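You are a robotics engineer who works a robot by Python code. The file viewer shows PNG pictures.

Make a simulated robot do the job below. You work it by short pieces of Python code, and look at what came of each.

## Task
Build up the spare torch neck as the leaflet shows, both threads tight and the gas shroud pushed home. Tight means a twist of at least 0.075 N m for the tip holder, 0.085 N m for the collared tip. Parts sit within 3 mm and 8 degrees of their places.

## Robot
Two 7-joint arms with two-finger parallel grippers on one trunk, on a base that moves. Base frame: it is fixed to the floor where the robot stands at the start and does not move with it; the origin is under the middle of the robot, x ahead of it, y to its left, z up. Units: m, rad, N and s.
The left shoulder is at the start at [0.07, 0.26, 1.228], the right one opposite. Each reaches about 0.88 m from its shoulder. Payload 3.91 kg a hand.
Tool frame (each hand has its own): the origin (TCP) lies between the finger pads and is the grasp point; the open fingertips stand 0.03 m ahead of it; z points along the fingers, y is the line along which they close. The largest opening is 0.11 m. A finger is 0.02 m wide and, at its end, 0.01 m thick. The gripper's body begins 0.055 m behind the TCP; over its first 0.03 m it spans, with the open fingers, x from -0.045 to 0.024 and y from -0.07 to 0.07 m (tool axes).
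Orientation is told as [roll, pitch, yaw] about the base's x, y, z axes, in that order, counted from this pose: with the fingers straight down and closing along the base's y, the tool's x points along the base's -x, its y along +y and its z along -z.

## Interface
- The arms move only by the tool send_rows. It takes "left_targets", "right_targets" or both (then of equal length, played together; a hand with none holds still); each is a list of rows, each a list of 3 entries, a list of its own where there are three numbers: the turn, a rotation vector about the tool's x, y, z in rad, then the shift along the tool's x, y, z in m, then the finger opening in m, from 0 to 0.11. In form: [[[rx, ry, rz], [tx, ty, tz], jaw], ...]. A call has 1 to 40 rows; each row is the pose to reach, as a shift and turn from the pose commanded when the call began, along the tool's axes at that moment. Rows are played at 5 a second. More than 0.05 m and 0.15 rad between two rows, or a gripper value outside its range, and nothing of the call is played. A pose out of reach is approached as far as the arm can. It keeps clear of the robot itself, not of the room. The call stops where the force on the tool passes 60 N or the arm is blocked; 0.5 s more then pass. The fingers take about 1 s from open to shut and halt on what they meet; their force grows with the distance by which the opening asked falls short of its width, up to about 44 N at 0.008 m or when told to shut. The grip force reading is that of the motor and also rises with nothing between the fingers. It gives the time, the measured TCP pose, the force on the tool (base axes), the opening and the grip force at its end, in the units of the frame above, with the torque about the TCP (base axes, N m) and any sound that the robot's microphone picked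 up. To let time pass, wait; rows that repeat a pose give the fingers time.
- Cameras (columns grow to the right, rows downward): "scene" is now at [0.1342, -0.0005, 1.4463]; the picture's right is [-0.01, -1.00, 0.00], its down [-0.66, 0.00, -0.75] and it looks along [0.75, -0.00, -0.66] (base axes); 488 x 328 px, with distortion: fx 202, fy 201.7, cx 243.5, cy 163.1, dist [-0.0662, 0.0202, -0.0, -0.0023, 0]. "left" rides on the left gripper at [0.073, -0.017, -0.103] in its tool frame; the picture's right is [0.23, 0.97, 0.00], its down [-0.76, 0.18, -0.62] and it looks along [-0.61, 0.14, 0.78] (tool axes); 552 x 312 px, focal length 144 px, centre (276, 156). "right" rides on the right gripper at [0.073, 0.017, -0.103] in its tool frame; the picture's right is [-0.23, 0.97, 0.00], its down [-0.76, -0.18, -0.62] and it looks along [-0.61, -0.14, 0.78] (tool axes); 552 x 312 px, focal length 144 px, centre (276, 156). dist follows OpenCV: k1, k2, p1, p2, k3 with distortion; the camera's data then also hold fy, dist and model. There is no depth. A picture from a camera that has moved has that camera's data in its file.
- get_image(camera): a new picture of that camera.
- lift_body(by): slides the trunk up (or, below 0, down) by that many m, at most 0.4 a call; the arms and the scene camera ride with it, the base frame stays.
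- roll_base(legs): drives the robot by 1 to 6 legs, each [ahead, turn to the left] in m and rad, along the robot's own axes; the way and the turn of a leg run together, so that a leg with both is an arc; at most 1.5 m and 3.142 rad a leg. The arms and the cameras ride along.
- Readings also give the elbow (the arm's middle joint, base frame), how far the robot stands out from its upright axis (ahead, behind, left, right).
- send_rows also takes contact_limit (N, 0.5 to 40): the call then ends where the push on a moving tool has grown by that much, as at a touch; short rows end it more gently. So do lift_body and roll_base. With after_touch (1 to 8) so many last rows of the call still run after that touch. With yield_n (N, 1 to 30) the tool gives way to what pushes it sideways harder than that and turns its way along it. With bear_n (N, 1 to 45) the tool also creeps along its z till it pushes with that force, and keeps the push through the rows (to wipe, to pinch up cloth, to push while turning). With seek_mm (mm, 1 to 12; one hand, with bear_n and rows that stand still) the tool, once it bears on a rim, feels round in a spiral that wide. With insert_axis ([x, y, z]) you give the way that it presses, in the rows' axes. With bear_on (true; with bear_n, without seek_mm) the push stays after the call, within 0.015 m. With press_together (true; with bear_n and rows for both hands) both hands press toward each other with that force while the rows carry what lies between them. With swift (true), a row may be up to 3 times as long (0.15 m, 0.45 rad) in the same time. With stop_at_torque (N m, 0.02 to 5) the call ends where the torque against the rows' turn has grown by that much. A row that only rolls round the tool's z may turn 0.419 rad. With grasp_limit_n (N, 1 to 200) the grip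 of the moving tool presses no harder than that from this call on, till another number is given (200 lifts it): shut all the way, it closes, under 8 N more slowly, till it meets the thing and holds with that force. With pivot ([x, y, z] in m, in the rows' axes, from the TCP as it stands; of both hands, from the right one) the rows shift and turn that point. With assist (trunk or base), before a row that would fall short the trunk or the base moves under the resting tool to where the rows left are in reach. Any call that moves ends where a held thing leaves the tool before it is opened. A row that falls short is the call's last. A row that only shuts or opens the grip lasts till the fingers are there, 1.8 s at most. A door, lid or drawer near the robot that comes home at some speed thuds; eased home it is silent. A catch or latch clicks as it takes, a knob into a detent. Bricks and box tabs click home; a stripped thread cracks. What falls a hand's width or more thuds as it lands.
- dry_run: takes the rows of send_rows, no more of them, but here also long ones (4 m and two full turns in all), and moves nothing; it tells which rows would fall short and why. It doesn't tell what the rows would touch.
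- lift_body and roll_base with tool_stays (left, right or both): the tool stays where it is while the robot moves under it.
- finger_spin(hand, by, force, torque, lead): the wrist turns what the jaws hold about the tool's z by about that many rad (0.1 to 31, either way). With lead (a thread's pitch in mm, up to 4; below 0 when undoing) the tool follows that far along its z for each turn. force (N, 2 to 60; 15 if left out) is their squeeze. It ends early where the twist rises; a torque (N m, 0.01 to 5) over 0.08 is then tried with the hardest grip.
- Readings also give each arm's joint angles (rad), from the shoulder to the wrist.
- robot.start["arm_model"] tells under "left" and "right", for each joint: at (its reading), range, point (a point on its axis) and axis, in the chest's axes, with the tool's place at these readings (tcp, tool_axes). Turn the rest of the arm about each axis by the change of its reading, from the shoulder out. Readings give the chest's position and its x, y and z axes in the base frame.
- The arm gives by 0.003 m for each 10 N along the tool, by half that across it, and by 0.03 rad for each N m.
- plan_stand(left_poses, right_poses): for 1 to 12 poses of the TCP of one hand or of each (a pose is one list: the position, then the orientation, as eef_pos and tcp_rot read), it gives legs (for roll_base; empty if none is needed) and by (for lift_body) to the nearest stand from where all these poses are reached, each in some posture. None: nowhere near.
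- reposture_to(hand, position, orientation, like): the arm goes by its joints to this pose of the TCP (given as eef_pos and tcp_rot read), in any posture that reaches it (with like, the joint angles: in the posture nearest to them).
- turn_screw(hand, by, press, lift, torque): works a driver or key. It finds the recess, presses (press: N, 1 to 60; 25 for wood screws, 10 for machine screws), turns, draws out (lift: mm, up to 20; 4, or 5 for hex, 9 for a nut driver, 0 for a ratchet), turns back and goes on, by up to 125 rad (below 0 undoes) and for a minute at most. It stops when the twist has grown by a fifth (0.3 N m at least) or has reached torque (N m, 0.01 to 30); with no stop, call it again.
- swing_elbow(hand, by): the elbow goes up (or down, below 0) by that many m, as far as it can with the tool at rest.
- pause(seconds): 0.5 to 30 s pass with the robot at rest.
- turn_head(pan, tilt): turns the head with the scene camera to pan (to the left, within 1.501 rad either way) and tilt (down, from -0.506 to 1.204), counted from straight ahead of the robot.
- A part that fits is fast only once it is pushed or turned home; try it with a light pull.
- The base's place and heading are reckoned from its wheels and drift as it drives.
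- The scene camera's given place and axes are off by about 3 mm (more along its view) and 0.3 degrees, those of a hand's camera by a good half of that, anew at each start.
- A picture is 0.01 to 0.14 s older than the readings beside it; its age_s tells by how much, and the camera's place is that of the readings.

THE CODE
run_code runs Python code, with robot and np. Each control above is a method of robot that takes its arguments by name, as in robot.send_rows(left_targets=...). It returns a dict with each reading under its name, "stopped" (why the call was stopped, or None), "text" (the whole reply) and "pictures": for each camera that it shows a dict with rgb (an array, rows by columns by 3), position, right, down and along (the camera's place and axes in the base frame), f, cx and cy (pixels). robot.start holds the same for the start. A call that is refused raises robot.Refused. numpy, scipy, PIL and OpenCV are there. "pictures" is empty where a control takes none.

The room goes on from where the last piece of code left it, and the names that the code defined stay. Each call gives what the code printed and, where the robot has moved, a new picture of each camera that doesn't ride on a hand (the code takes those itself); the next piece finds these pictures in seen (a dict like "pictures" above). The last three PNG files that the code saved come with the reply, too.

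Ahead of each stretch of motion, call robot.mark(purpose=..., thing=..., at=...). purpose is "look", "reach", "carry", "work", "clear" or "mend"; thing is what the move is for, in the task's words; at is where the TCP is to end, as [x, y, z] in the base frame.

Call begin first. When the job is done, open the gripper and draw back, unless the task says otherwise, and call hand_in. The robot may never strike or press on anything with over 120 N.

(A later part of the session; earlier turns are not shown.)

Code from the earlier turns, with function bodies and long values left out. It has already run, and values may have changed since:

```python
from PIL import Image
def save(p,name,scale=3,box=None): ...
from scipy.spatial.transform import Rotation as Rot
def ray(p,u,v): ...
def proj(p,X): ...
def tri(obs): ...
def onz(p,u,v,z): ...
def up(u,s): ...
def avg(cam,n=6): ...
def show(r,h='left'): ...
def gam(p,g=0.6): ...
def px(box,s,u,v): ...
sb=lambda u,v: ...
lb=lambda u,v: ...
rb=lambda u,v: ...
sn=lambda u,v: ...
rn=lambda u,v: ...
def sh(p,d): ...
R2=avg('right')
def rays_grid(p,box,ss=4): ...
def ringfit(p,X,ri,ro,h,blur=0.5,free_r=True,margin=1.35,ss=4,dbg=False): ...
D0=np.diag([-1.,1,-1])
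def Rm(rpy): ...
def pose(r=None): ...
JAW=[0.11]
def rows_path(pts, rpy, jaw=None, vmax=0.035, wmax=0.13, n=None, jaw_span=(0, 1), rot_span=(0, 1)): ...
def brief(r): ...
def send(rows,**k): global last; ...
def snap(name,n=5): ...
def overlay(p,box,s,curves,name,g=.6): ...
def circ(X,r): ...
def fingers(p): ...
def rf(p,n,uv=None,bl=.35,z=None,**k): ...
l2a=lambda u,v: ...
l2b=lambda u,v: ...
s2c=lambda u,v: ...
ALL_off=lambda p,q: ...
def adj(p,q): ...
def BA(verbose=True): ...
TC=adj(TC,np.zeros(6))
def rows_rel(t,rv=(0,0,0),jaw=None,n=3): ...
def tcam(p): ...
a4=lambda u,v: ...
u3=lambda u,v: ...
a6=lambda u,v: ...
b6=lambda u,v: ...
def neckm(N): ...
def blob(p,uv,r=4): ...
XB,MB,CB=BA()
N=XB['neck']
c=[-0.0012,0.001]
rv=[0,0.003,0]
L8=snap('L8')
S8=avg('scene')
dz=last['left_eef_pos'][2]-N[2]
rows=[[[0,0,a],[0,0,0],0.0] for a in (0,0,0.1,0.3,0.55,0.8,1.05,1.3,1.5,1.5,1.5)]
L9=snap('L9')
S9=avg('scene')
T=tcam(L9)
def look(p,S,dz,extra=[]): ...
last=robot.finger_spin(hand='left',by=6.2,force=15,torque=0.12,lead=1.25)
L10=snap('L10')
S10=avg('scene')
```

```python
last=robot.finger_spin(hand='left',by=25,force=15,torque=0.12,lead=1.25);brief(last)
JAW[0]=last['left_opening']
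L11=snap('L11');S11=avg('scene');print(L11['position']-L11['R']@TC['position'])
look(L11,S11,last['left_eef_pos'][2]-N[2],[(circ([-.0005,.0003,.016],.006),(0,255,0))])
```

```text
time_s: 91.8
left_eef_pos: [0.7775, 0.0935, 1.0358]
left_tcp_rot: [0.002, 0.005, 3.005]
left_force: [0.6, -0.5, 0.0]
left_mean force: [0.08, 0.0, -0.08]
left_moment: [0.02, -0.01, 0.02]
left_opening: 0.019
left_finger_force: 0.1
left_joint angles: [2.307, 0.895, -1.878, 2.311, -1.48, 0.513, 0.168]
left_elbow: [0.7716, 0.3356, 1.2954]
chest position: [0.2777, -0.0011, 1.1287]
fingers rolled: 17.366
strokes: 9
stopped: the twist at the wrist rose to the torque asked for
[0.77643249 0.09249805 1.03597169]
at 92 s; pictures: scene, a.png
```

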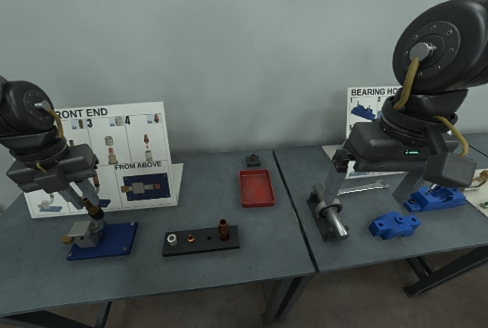

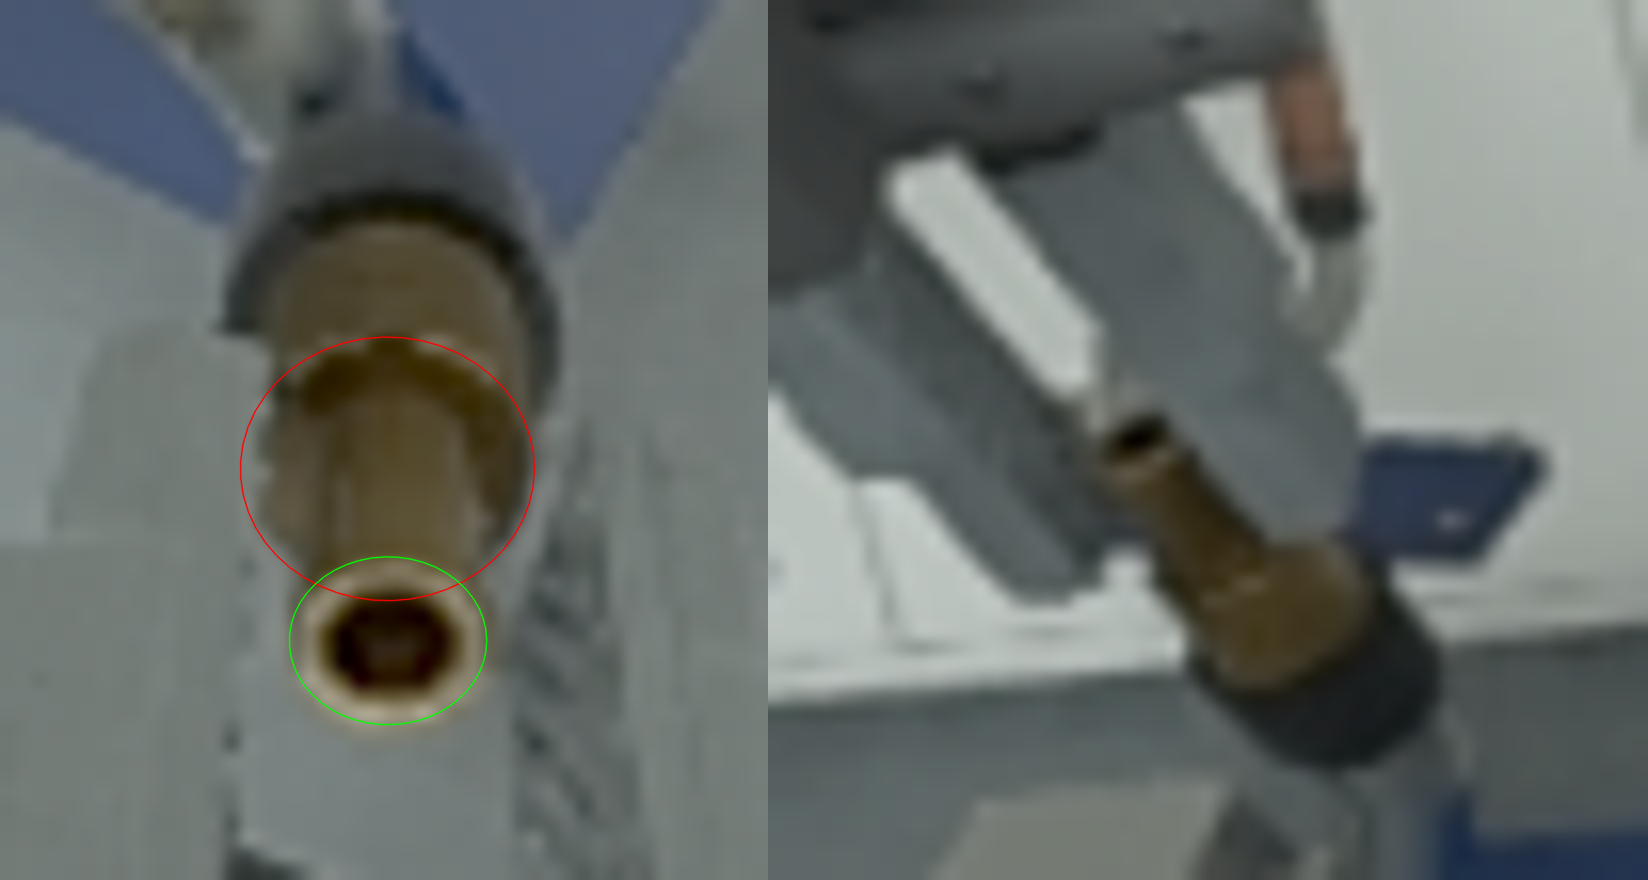

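```python
def est(p):
    A=np.stack([p['right'],p['down'],p['along']],1);B=np.stack([TC['right'],TC['down'],TC['along']],1)
    Rc=Rot.from_matrix(A@B.T);Rm_=Rot.from_matrix([Rc.as_matrix(),p['R']]).mean().as_matrix()
    return (p['tcp']+p['position']-Rm_@TC['position'])/2,Rm_
def rpy(R_): return Rot.from_matrix(R_@D0).as_euler('xyz')
_pose=pose
def path_from(p,*a,**k):
    global pose
    e=est(p);pose=lambda r=None:e
    try: return rows_path(*a,**k)
    finally: pose=_pose
e=est(L11);print(e[0],rpy(e[1]))
Y,rr,uv=ringfit(tcam(L11),[0,0,.016],.004,.006,-.02,.35);print('holder top in tool',Y,rr,uv)
W=XB['white']
rows=path_from(L11,[[e[0][0],e[0][1],1.085],[W[0],W[1]-.0005,1.03],[W[0],W[1]-.0005,0.925]],[0,0,3.0],0.034,jaw_span=(.15,.6),vmax=.03)
d=robot.dry_run(left_targets=rows);print(len(rows),d['text'])
if 'every row' in d['text']:
    robot.mark(purpose='reach',thing='gas diffuser',at=[W[0],W[1],0.903])
    send(rows)
    L12=snap('L12');S12=avg('scene');e=est(L12);print(e[0],rpy(e[1]))
    T=tcam(L12);dz=e[0][2]-W[2]
    Y,rr,uv=ringfit(T,[0,0,dz],.0065,.010,-.02,.35);print('white in tool',Y,rr,uv)
    overlay(T,(240,95,315,160),14,[(circ(Y,.0065),(255,0,0)),(circ(Y,.010),(255,0,0)),(circ(Y+[0,0,.02],.010),(0,255,0))]+fingers(T),'a.png')
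    save(gam(L12,.6),'l.png',3)
```

```text
[0.77702839 0.09303863 1.03583863] [1.32678964e-03 6.14639718e-03 3.00463872e+00]
holder top in tool [-0.0005606   0.00047569  0.016     ] [4.36570134 5.50550793] [275.91338143 139.77444185]
13 every row is in reach
time_s: 95.1
left_eef_pos: [0.692, -0.0329, 0.9258]
left_tcp_rot: [-0.004, -0.004, 3.002]
left_force: [0.0, 0.0, 0.3]
left_moment: [0.01, -0.02, 0.01]
left_opening: 0.0347
left_finger_force: 0.1
left_joint angles: [2.108, 0.405, -2.049, 2.384, -1.051, 0.173, 0.703]
left_elbow: [0.7991, 0.1436, 1.3021]
left joints allow a turn about the tool's z of: [3.665, -2.269]
chest position: [0.2777, -0.0013, 1.1288]
[ 0.69195851 -0.03335034  0.92554704] [-0.00466491 -0.00373634  3.0023463 ]
white in tool [0.00075881 0.00051122 0.0402525 ] [ 6.74840041 10.02228696] [276.15672737 126.90751682]
at 95 s; pictures: scene, a.png, l.png
```

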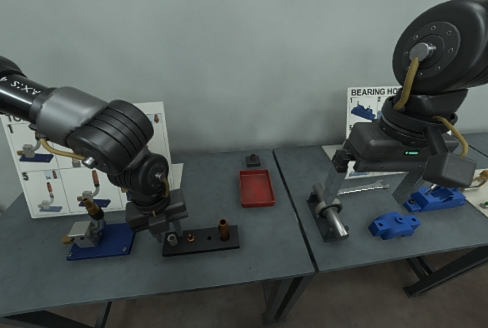

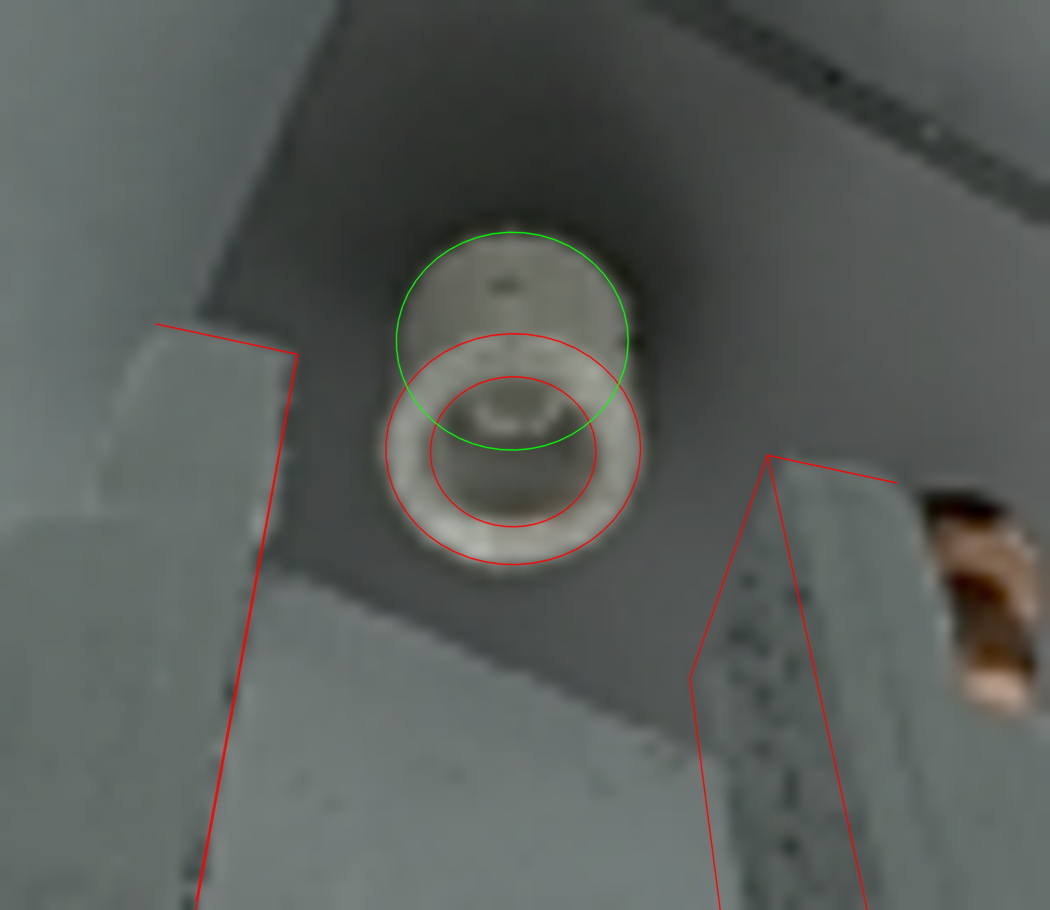

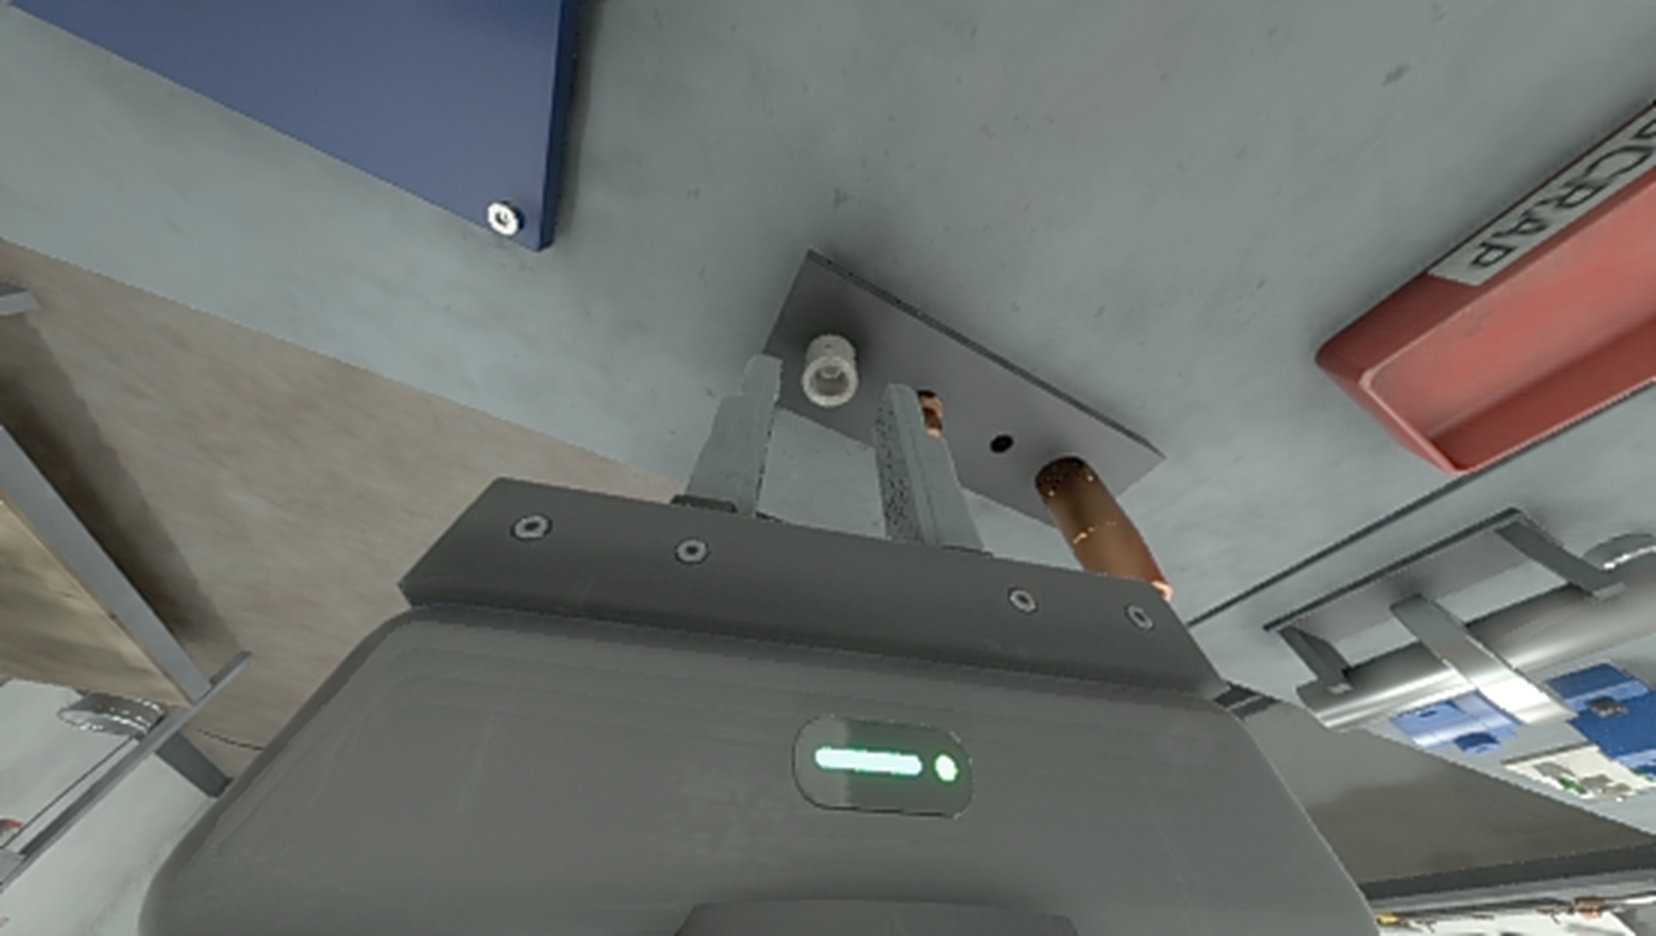

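```python
rows=rows_rel([0.0009,0.0,0.022],rv=(-0.004,0.003,0),n=3)
rows+=[[rows[-1][0],rows[-1][1],0.034],[rows[-1][0],rows[-1][1],0.0]]
send(rows,grasp_limit_n=16)
L13=snap('L13');T=tcam(L13);e=est(L13);print(e[0],rpy(e[1]))
Y,rr,uv=ringfit(T,[0,0,.0182],.0065,.010,-.02,.35);print('white in tool',Y,rr,uv)
overlay(T,(240,95,315,160),14,[(circ(Y,.0065),(255,0,0)),(circ(Y,.010),(255,0,0)),(circ(Y+[0,0,.02],.010),(0,255,0))],'b.png')
if 0.016<last['left_opening']<0.022:
    rows=path_from(L13,[[e[0][0],e[0][1],1.0],[0.735,0.03,1.085],[0.7775,0.093,1.085]],[0,0,3.0],vmax=.03)
    d=robot.dry_run(left_targets=rows);print(len(rows),d['text'])
    if 'every row' in d['text']:
        robot.mark(purpose='carry',thing='gas diffuser',at=[0.7775,0.093,1.037])
        send(rows)
        L14=snap('L14');S14=avg('scene');e=est(L14);print(e[0],rpy(e[1]))
        look(L14,S14,e[0][2]-N[2],[(circ([-.0005,.0004,e[0][2]-1.020],.006),(0,255,0))])
```

```text
time_s: 97.9
left_eef_pos: [0.6933, -0.0334, 0.9032]
left_tcp_rot: [0.008, 0.002, 3.002]
left_force: [0.5, -0.5, -0.1]
left_mean force: [-0.08, -0.04, 0.16]
left_moment: [-0.02, -0.03, 0.03]
left_opening: 0.0187
left_finger_force: 13.0
left_joint angles: [2.049, 0.403, -2.07, 2.381, -1.051, 0.093, 0.693]
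left_elbow: [0.8114, 0.1418, 1.2809]
left joints allow a turn about the tool's z of: [3.665, -2.269]
chest position: [0.2777, -0.0013, 1.1288]
[ 0.69310286 -0.0335174   0.90294765] [6.99041610e-03 1.74325130e-03 3.00190527e+00]
white in tool [-0.00147184  0.00025892  0.0182    ] [6.44812916 9.53387165] [275.48299473 139.29662374]
12 every row is in reach
time_s: 100.8
left_eef_pos: [0.7776, 0.0927, 1.0868]
left_tcp_rot: [-0.001, -0.001, 2.999]
left_force: [-0.3, -0.4, -0.8]
left_moment: [0.0, -0.04, -0.02]
left_opening: 0.0187
left_finger_force: 13.0
left_joint angles: [2.627, 0.794, -2.201, 2.232, -1.304, 0.661, 0.094]
left_elbow: [0.724, 0.336, 1.3659]
left joints allow a turn about the tool's z of: [2.967, -2.793]
chest position: [0.2774, -0.0011, 1.129]
[0.77756877 0.09312775 1.08621087] [-1.03614101e-03 -1.91218913e-03  3.00030285e+00]
at 101 s; pictures: scene, b.png, a.png
```

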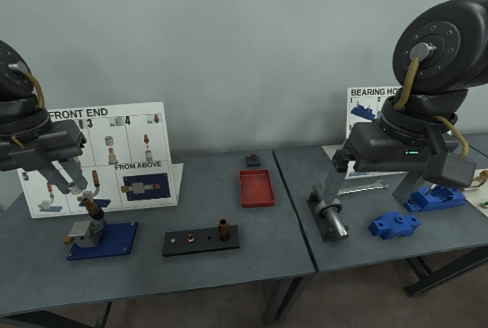

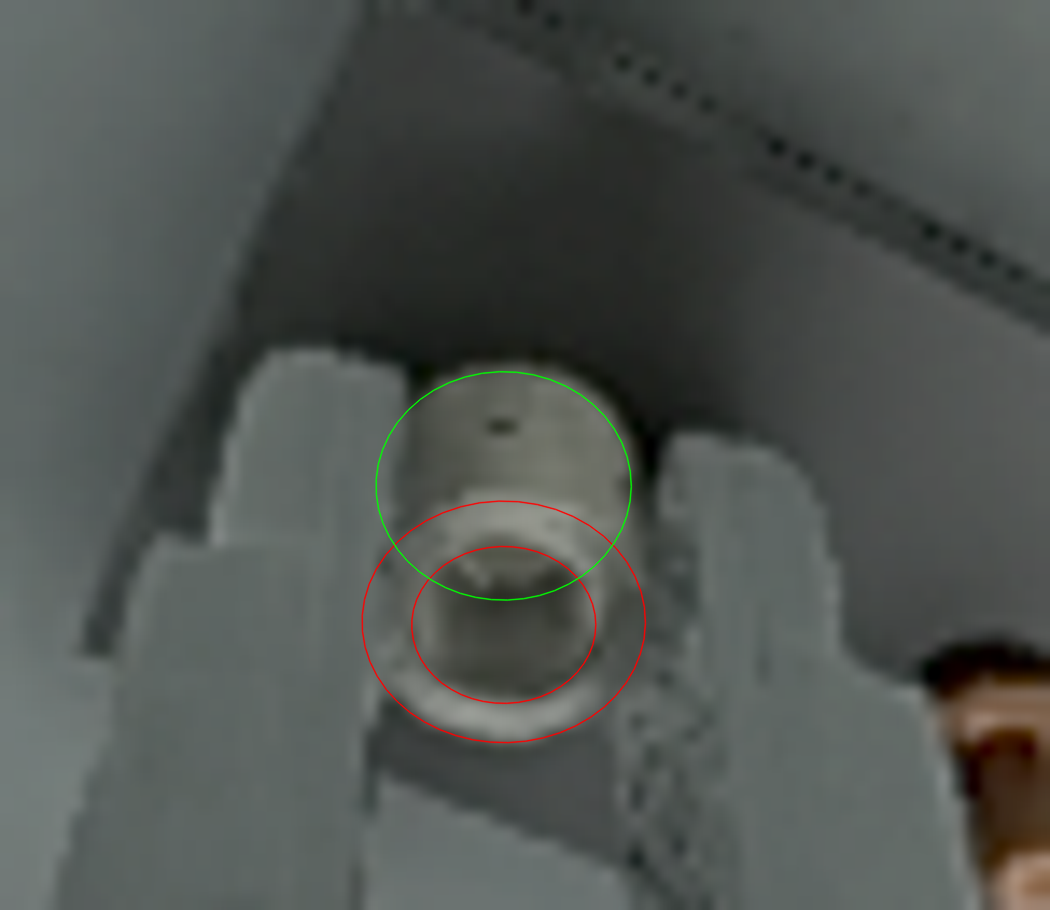

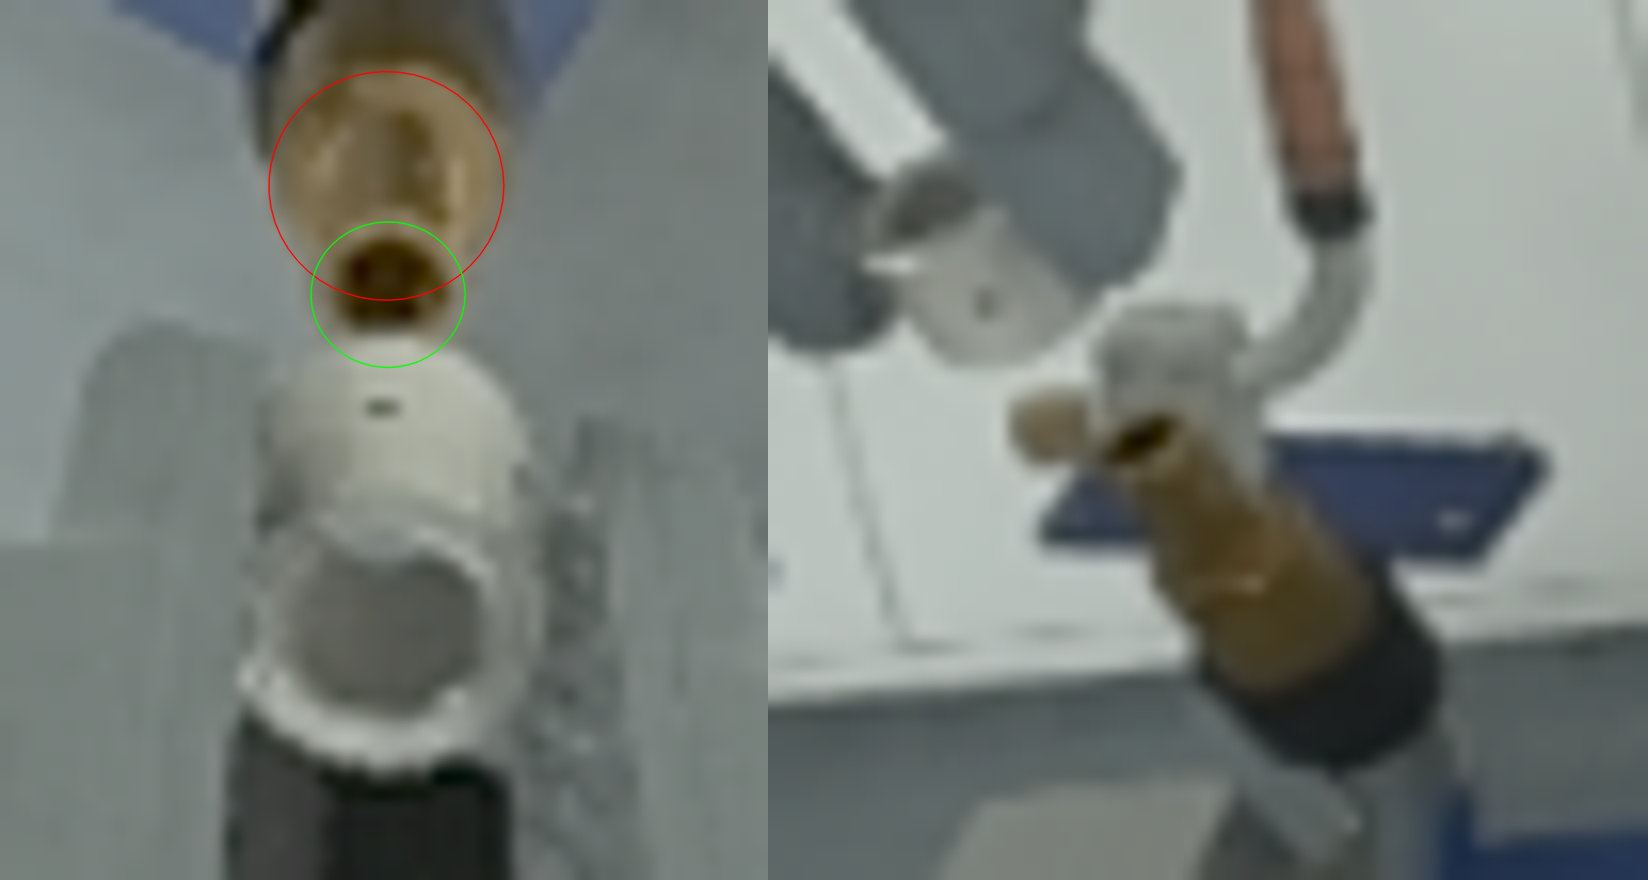

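```python
c=[0.0013,0.0001];rv=[0.001,0.001,0]
rows=[[rv,[c[0],c[1],z],0.0] for z in (0.005,0.010,0.015,0.020,0.024,0.027,0.029,0.031,0.034,0.038,0.042,0.045,0.048,0.050,0.052,0.054,0.056)]
send(rows,contact_limit=3)
L15=snap('L15');S15=avg('scene');e=est(L15);print(e[0],rpy(e[1]))
look(L15,S15,e[0][2]-N[2],[(circ([-.001,.0004,e[0][2]-1.020],.006),(0,255,0))])
```

```text
time_s: 103.0
left_eef_pos: [0.7772, 0.0928, 1.0573]
left_tcp_rot: [-0.003, -0.001, 2.999]
left_force: [0.7, 0.1, -0.5]
left_moment: [-0.02, -0.05, 0.01]
left_opening: 0.0187
left_finger_force: 13.1
left_joint angles: [2.562, 0.81, -2.201, 2.272, -1.274, 0.583, 0.134]
left_elbow: [0.7379, 0.332, 1.3525]
left joints allow a turn about the tool's z of: [3.142, -2.793]
chest position: [0.2778, -0.0012, 1.1289]
stopped in row 9 (left hand): the force on the tool changed by as much as was asked; the commanded pose now lies on the row's line, as far along as the tool got
[0.77782004 0.09232252 1.05766776] [-3.08225848e-03 -1.20426059e-03  3.00042263e+00]
at 103 s; pictures: scene, a.png
```

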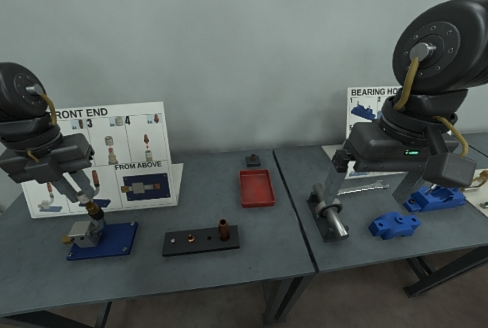

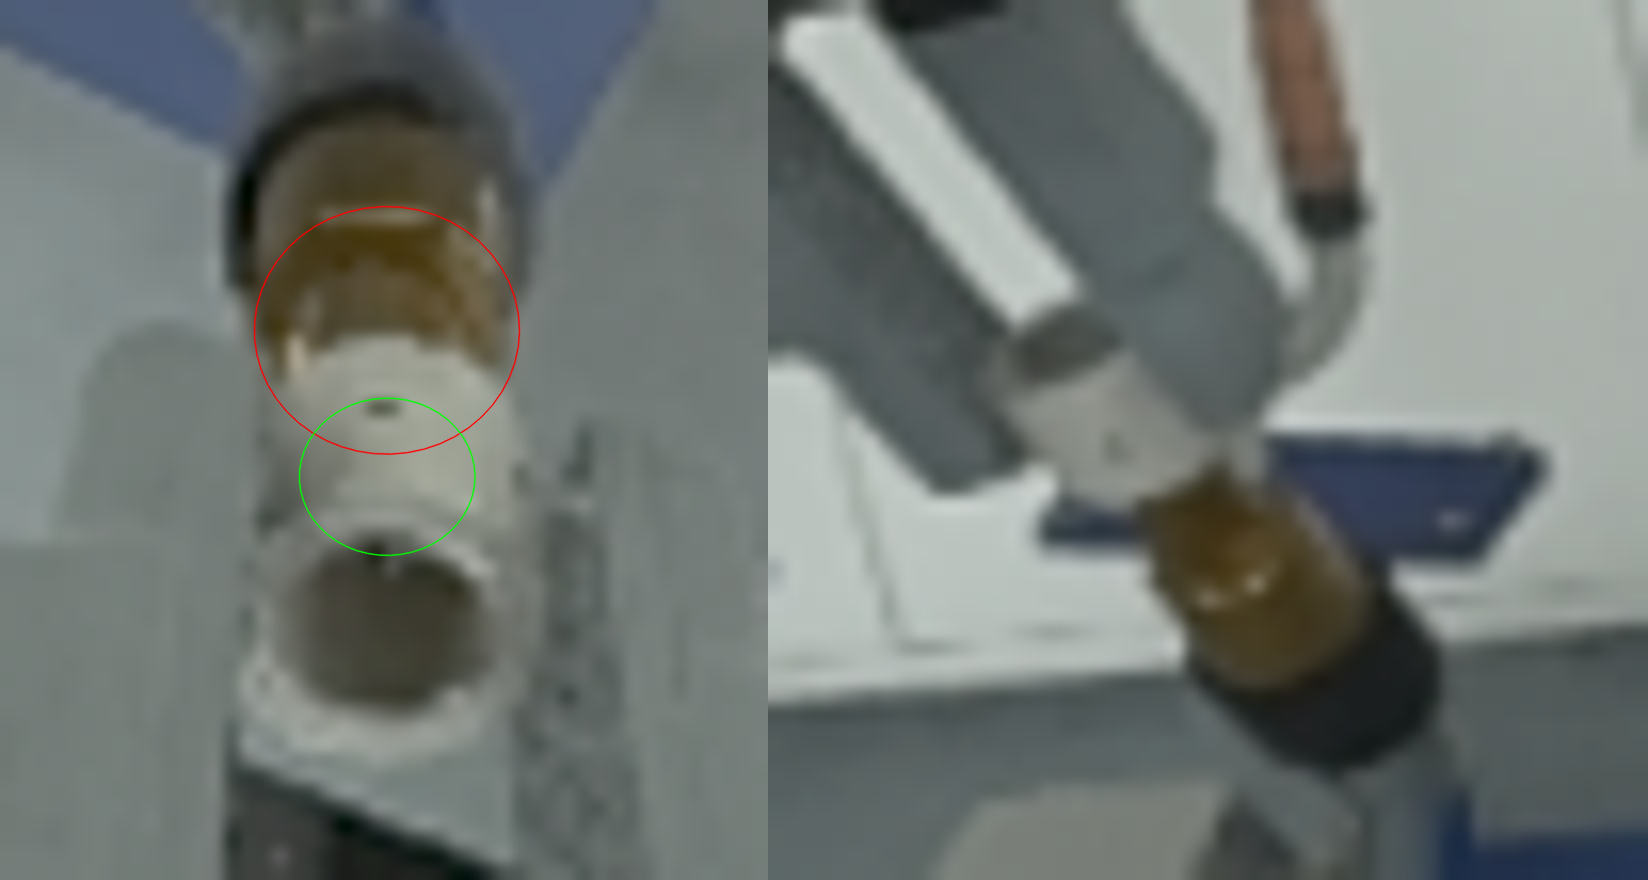

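```python
c=[0.0003,-0.0007];rv=[0,0,0]
rows=[[rv,[c[0],c[1],z],0.0] for z in (0.0,0.001,0.003,0.006,0.010,0.014,0.017,0.019,0.021,0.023,0.025,0.027)]
send(rows,contact_limit=4)
L16=snap('L16');S16=avg('scene');e=est(L16);print(e[0],rpy(e[1]))
look(L16,S16,e[0][2]-N[2],[(circ([-.001,.0004,e[0][2]-1.020],.006),(0,255,0))])
```

```text
time_s: 105.7
left_eef_pos: [0.7787, 0.0926, 1.0368]
left_tcp_rot: [-0.003, -0.001, 2.999]
left_force: [-0.1, 0.4, 0.5]
left_moment: [0.03, 0.01, 0.05]
left_opening: 0.0187
left_finger_force: 13.1
left_joint angles: [2.513, 0.824, -2.204, 2.297, -1.258, 0.522, 0.154]
left_elbow: [0.7468, 0.333, 1.3433]
left joints allow a turn about the tool's z of: [3.142, -2.793]
chest position: [0.2776, -0.0011, 1.1288]
stopped in row 11 (left hand): the force on the tool changed by as much as was asked; the commanded pose now lies on the row's line, as far along as the tool got
[0.77844763 0.09266133 1.03698469] [-2.48525089e-03 -1.53074833e-03  2.99996940e+00]
at 106 s; pictures: scene, a.png
```

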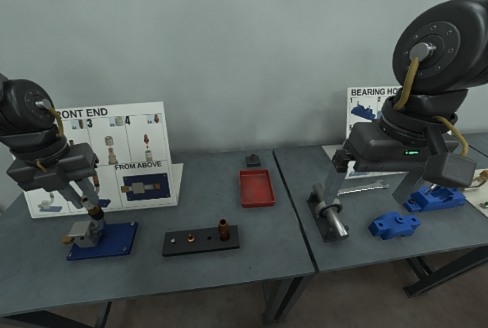

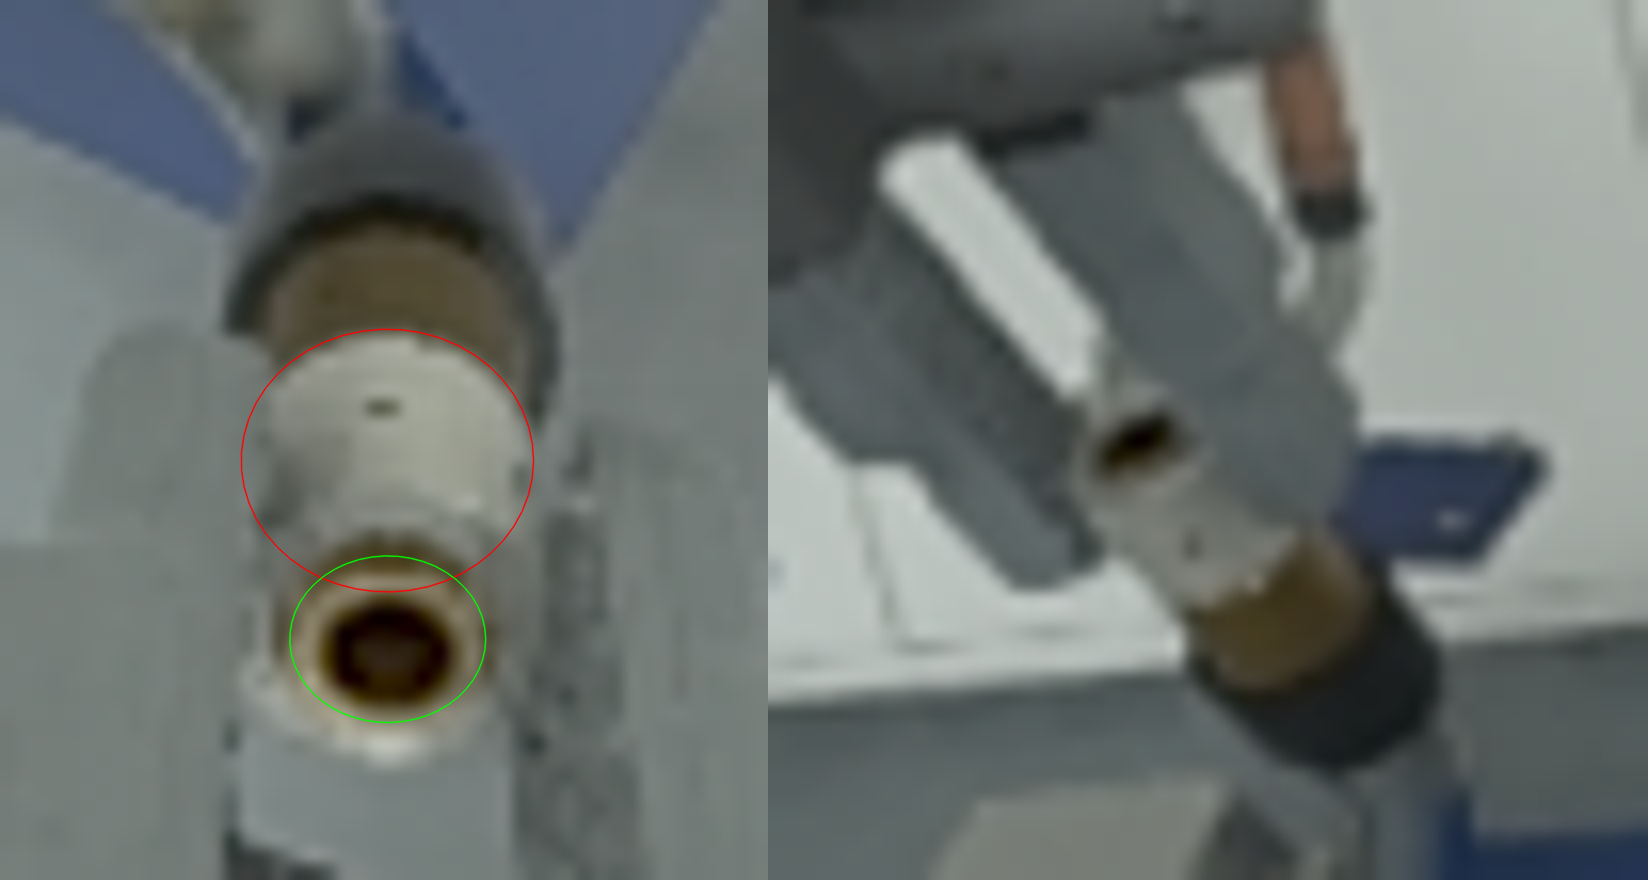

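```python
Tp=XB['tip']
JAW[0]=0.028
rows=[[[0,0,0],[0,0,0],0.028]]+path_from(L16,[[e[0][0],e[0][1],1.085],[Tp[0],Tp[1]-.0005,1.03],[Tp[0],Tp[1]-.0005,0.928]],[0,0,3.0],0.028,vmax=.03)
d=robot.dry_run(left_targets=rows);print(len(rows),d['text'])
if 'every row' in d['text']:
    robot.mark(purpose='reach',thing='collared tip',at=[Tp[0],Tp[1],0.905])
    send(rows)
    L17=snap('L17');S17=avg('scene');e=est(L17);print(e[0],rpy(e[1]))
    T=tcam(L17);dz=e[0][2]-Tp[2];Y=np.array([-.0005,.0004,dz])
    a=overlay(T,(256,105,296,145),20,[(circ(Y,.003),(255,0,0)),(circ(Y+[0,0,.024],.008),(0,255,0))],None)
    b=overlay(T,(256,105,296,145),20,[],None)
    Image.fromarray(np.hstack([a,b])).save('a.png')
    save(gam(S17,.7),'s.png',10,(60,170,160,265))
    a=overlay(R2,(500,150,552,230),12,[],None,.9);b=overlay(R2,(415,30,467,110),12,[],None)
    Image.fromarray(np.hstack([a,b])).save('b.png')
```

```text
16 every row is in reach
time_s: 109.6
left_eef_pos: [0.6776, -0.0741, 0.9268]
left_tcp_rot: [-0.005, -0.002, 3.001]
left_force: [0.6, 0.4, -0.4]
left_moment: [0.04, -0.01, 0.0]
left_opening: 0.0281
left_finger_force: 0.0
left_joint angles: [2.129, 0.274, -2.056, 2.309, -0.988, 0.201, 0.759]
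left_elbow: [0.7819, 0.1021, 1.3134]
left joints allow a turn about the tool's z of: [3.665, -2.094]
chest position: [0.278, -0.0011, 1.1287]
[ 0.67696869 -0.07364022  0.92741343] [-4.89241216e-03 -1.49960230e-03  3.00061662e+00]
at 110 s; pictures: scene, a.png, s.png, b.png
```

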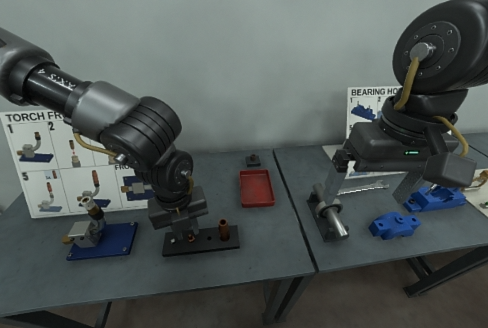

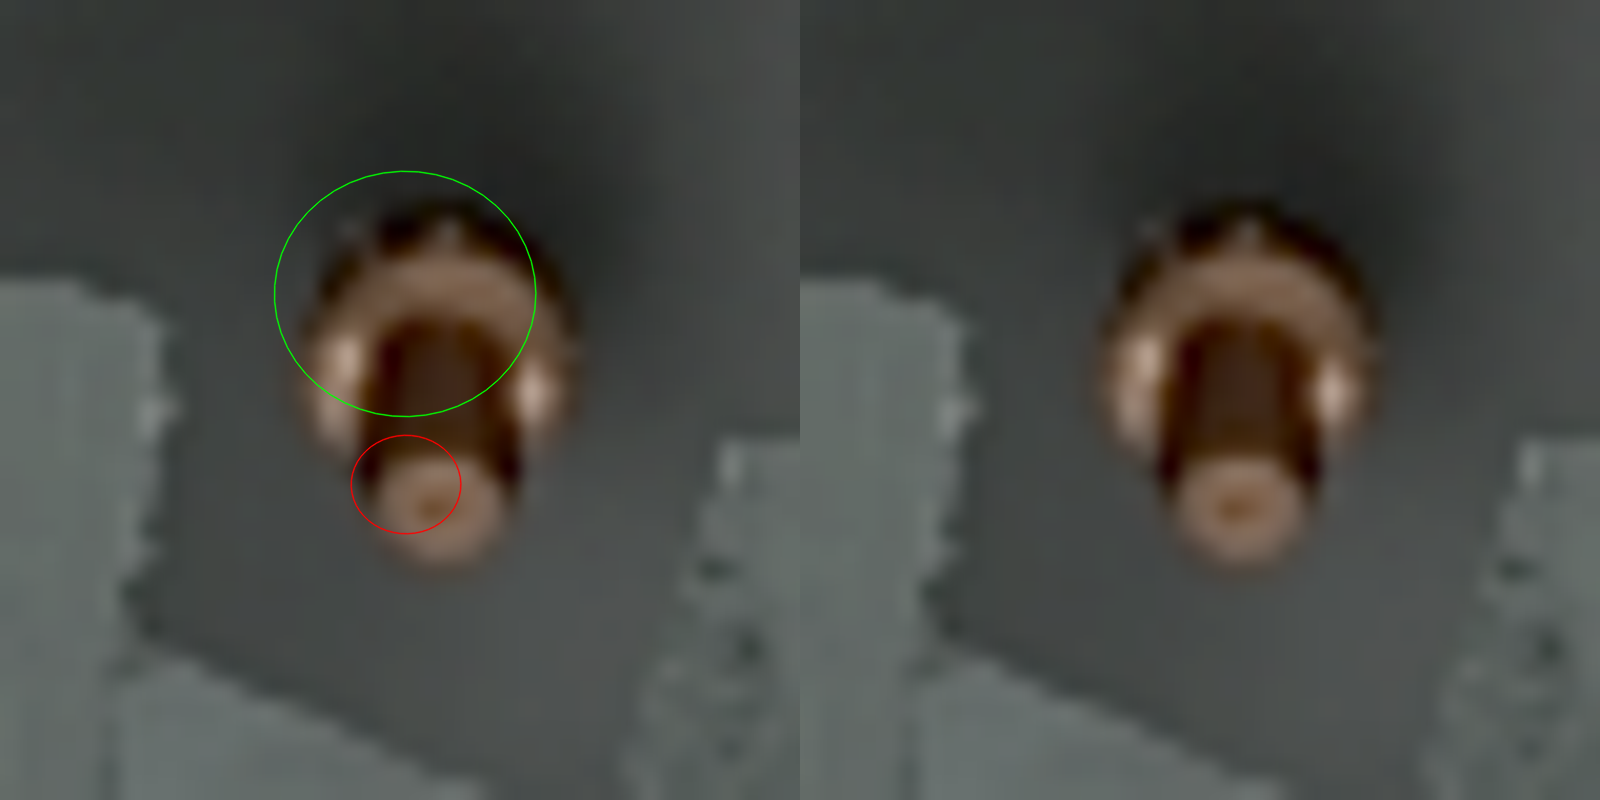

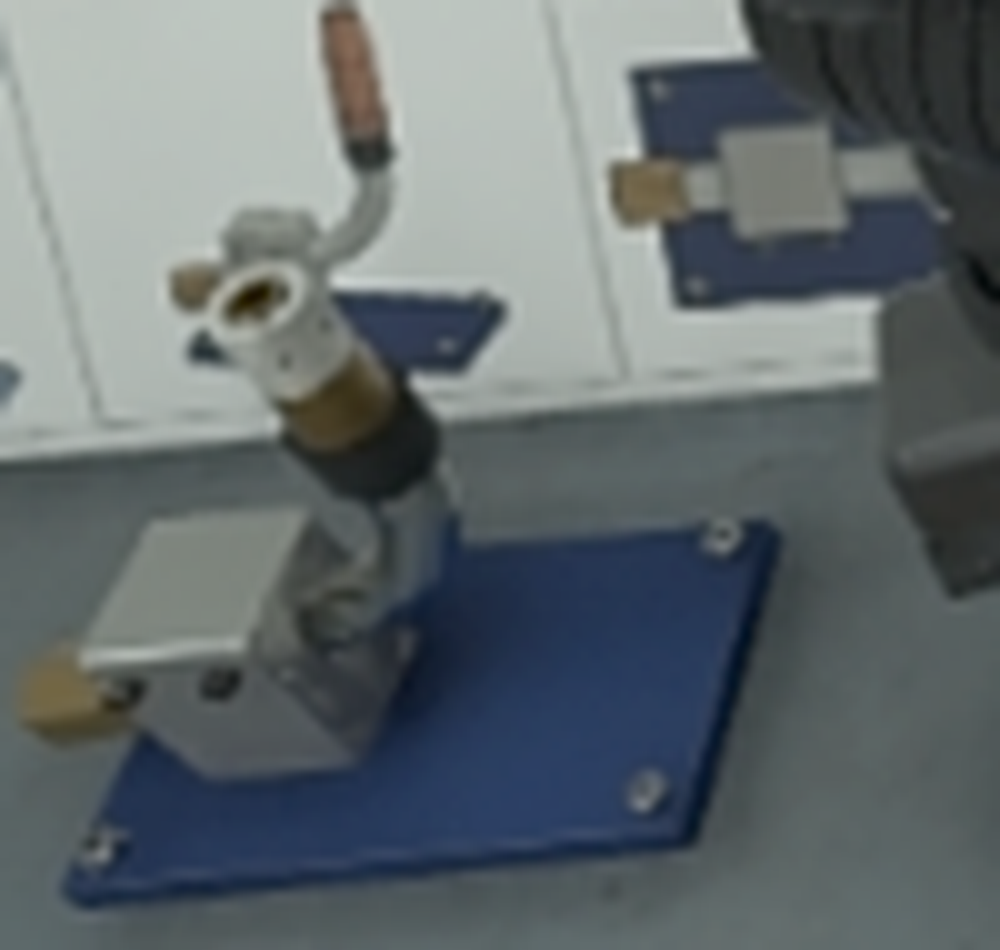

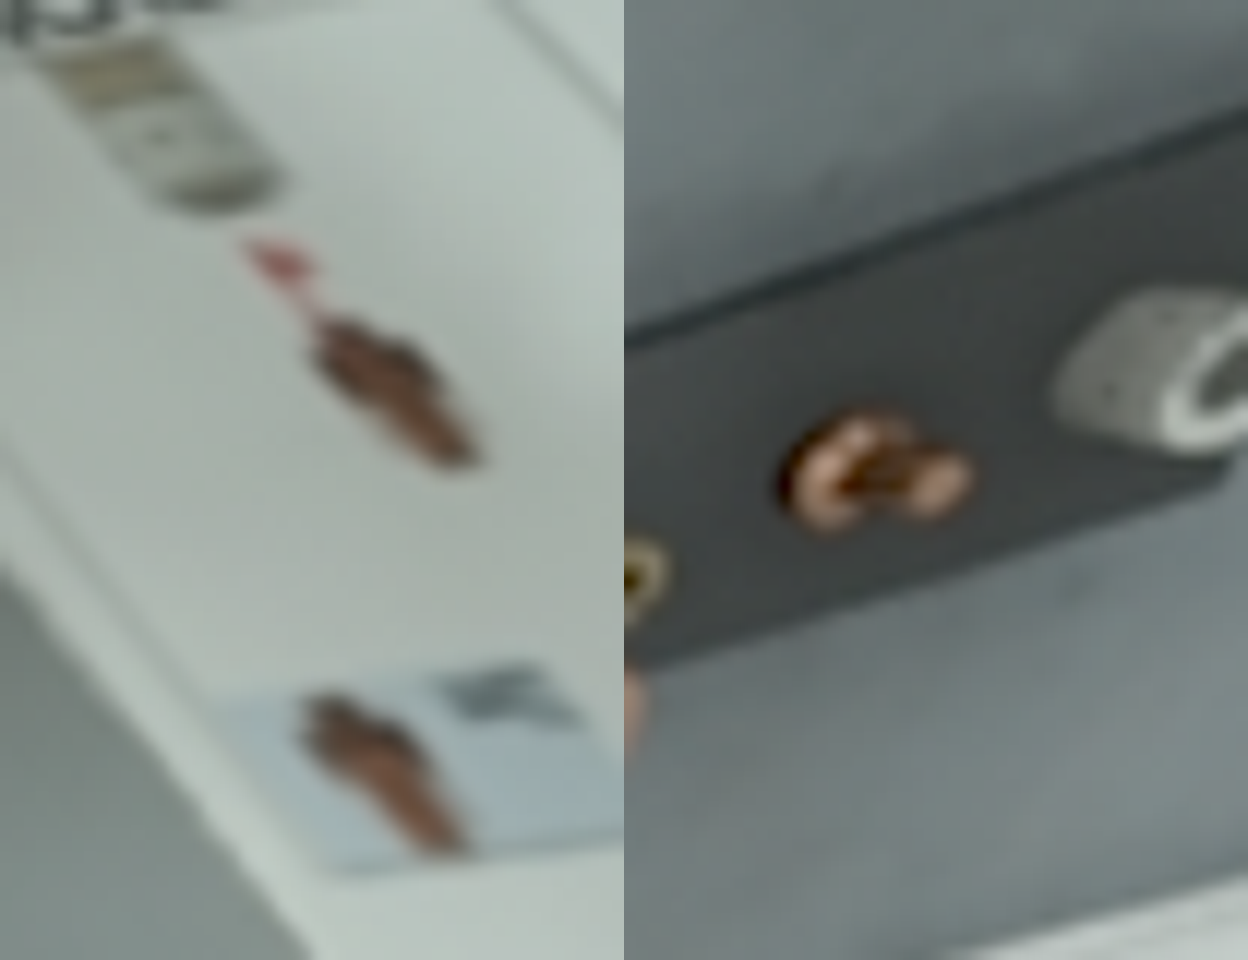

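```python
uvt=px((256,105),20,439,509)
Y=onz(TC,*uvt,dz);print(Y)
a=overlay(T,(256,105,296,145),24,[(circ(Y,.0034),(255,0,0)),(circ(Y+[0,0,.003],.0045),(255,0,255)),(circ(Y+[0,0,.017],.0045),(0,255,255)),(circ(Y+[0,0,.017],.008),(0,255,0)),(circ(Y+[0,0,.023],.008),(255,255,0))],'a.png')
```

```text
[-0.00153737  0.00253494  0.03825732]
at 110 s; pictures: a.png
```

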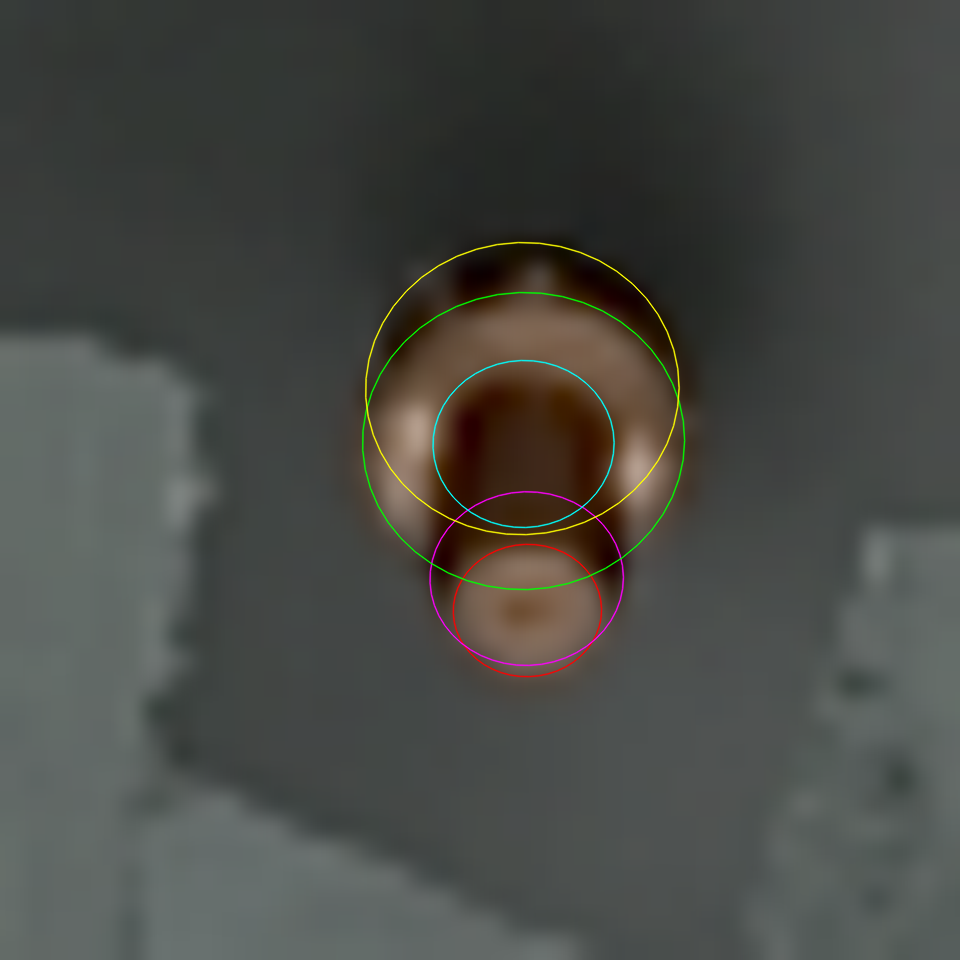

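```python
rows=rows_rel([-0.0012,0.0019,0.0215],rv=(-0.001,0.0,0),jaw=0.022,n=3)
rows+=[[rows[-1][0],rows[-1][1],0.022],[rows[-1][0],rows[-1][1],0.0]]
send(rows,grasp_limit_n=30)
L18=snap('L18');T=tcam(L18);e=est(L18);print(e[0],rpy(e[1]))
def tipm(Y): return [(circ(Y,.0034),(255,0,0)),(circ(Y+[0,0,.016],.008),(0,255,0)),(circ(Y+[0,0,.023],.008),(255,255,0))]
Y=np.array([-.0005,.0004,e[0][2]-Tp[2]]);print(Y)
Image.fromarray(np.hstack([overlay(T,(256,112,296,152),20,tipm(Y),None),overlay(T,(256,112,296,152),20,[],None)])).save('a.png')
```

```text
time_s: 111.5
left_eef_pos: [0.6748, -0.0767, 0.9057]
left_tcp_rot: [-0.003, 0.003, 3.0]
left_force: [-0.7, 0.9, 0.8]
left_mean force: [-0.04, 0.11, 0.39]
left_moment: [0.04, 0.0, 0.01]
left_opening: 0.0087
left_finger_force: 30.7
left_joint angles: [2.075, 0.251, -2.073, 2.304, -0.99, 0.136, 0.764]
left_elbow: [0.7889, 0.0909, 1.2997]
left joints allow a turn about the tool's z of: [3.665, -2.094]
chest position: [0.2777, -0.0013, 1.1287]
[ 0.67464951 -0.07609773  0.90657091] [-0.00371472  0.00406904  3.00215873]
[-0.0005     0.0004     0.0174148]
at 112 s; pictures: scene, a.png
```

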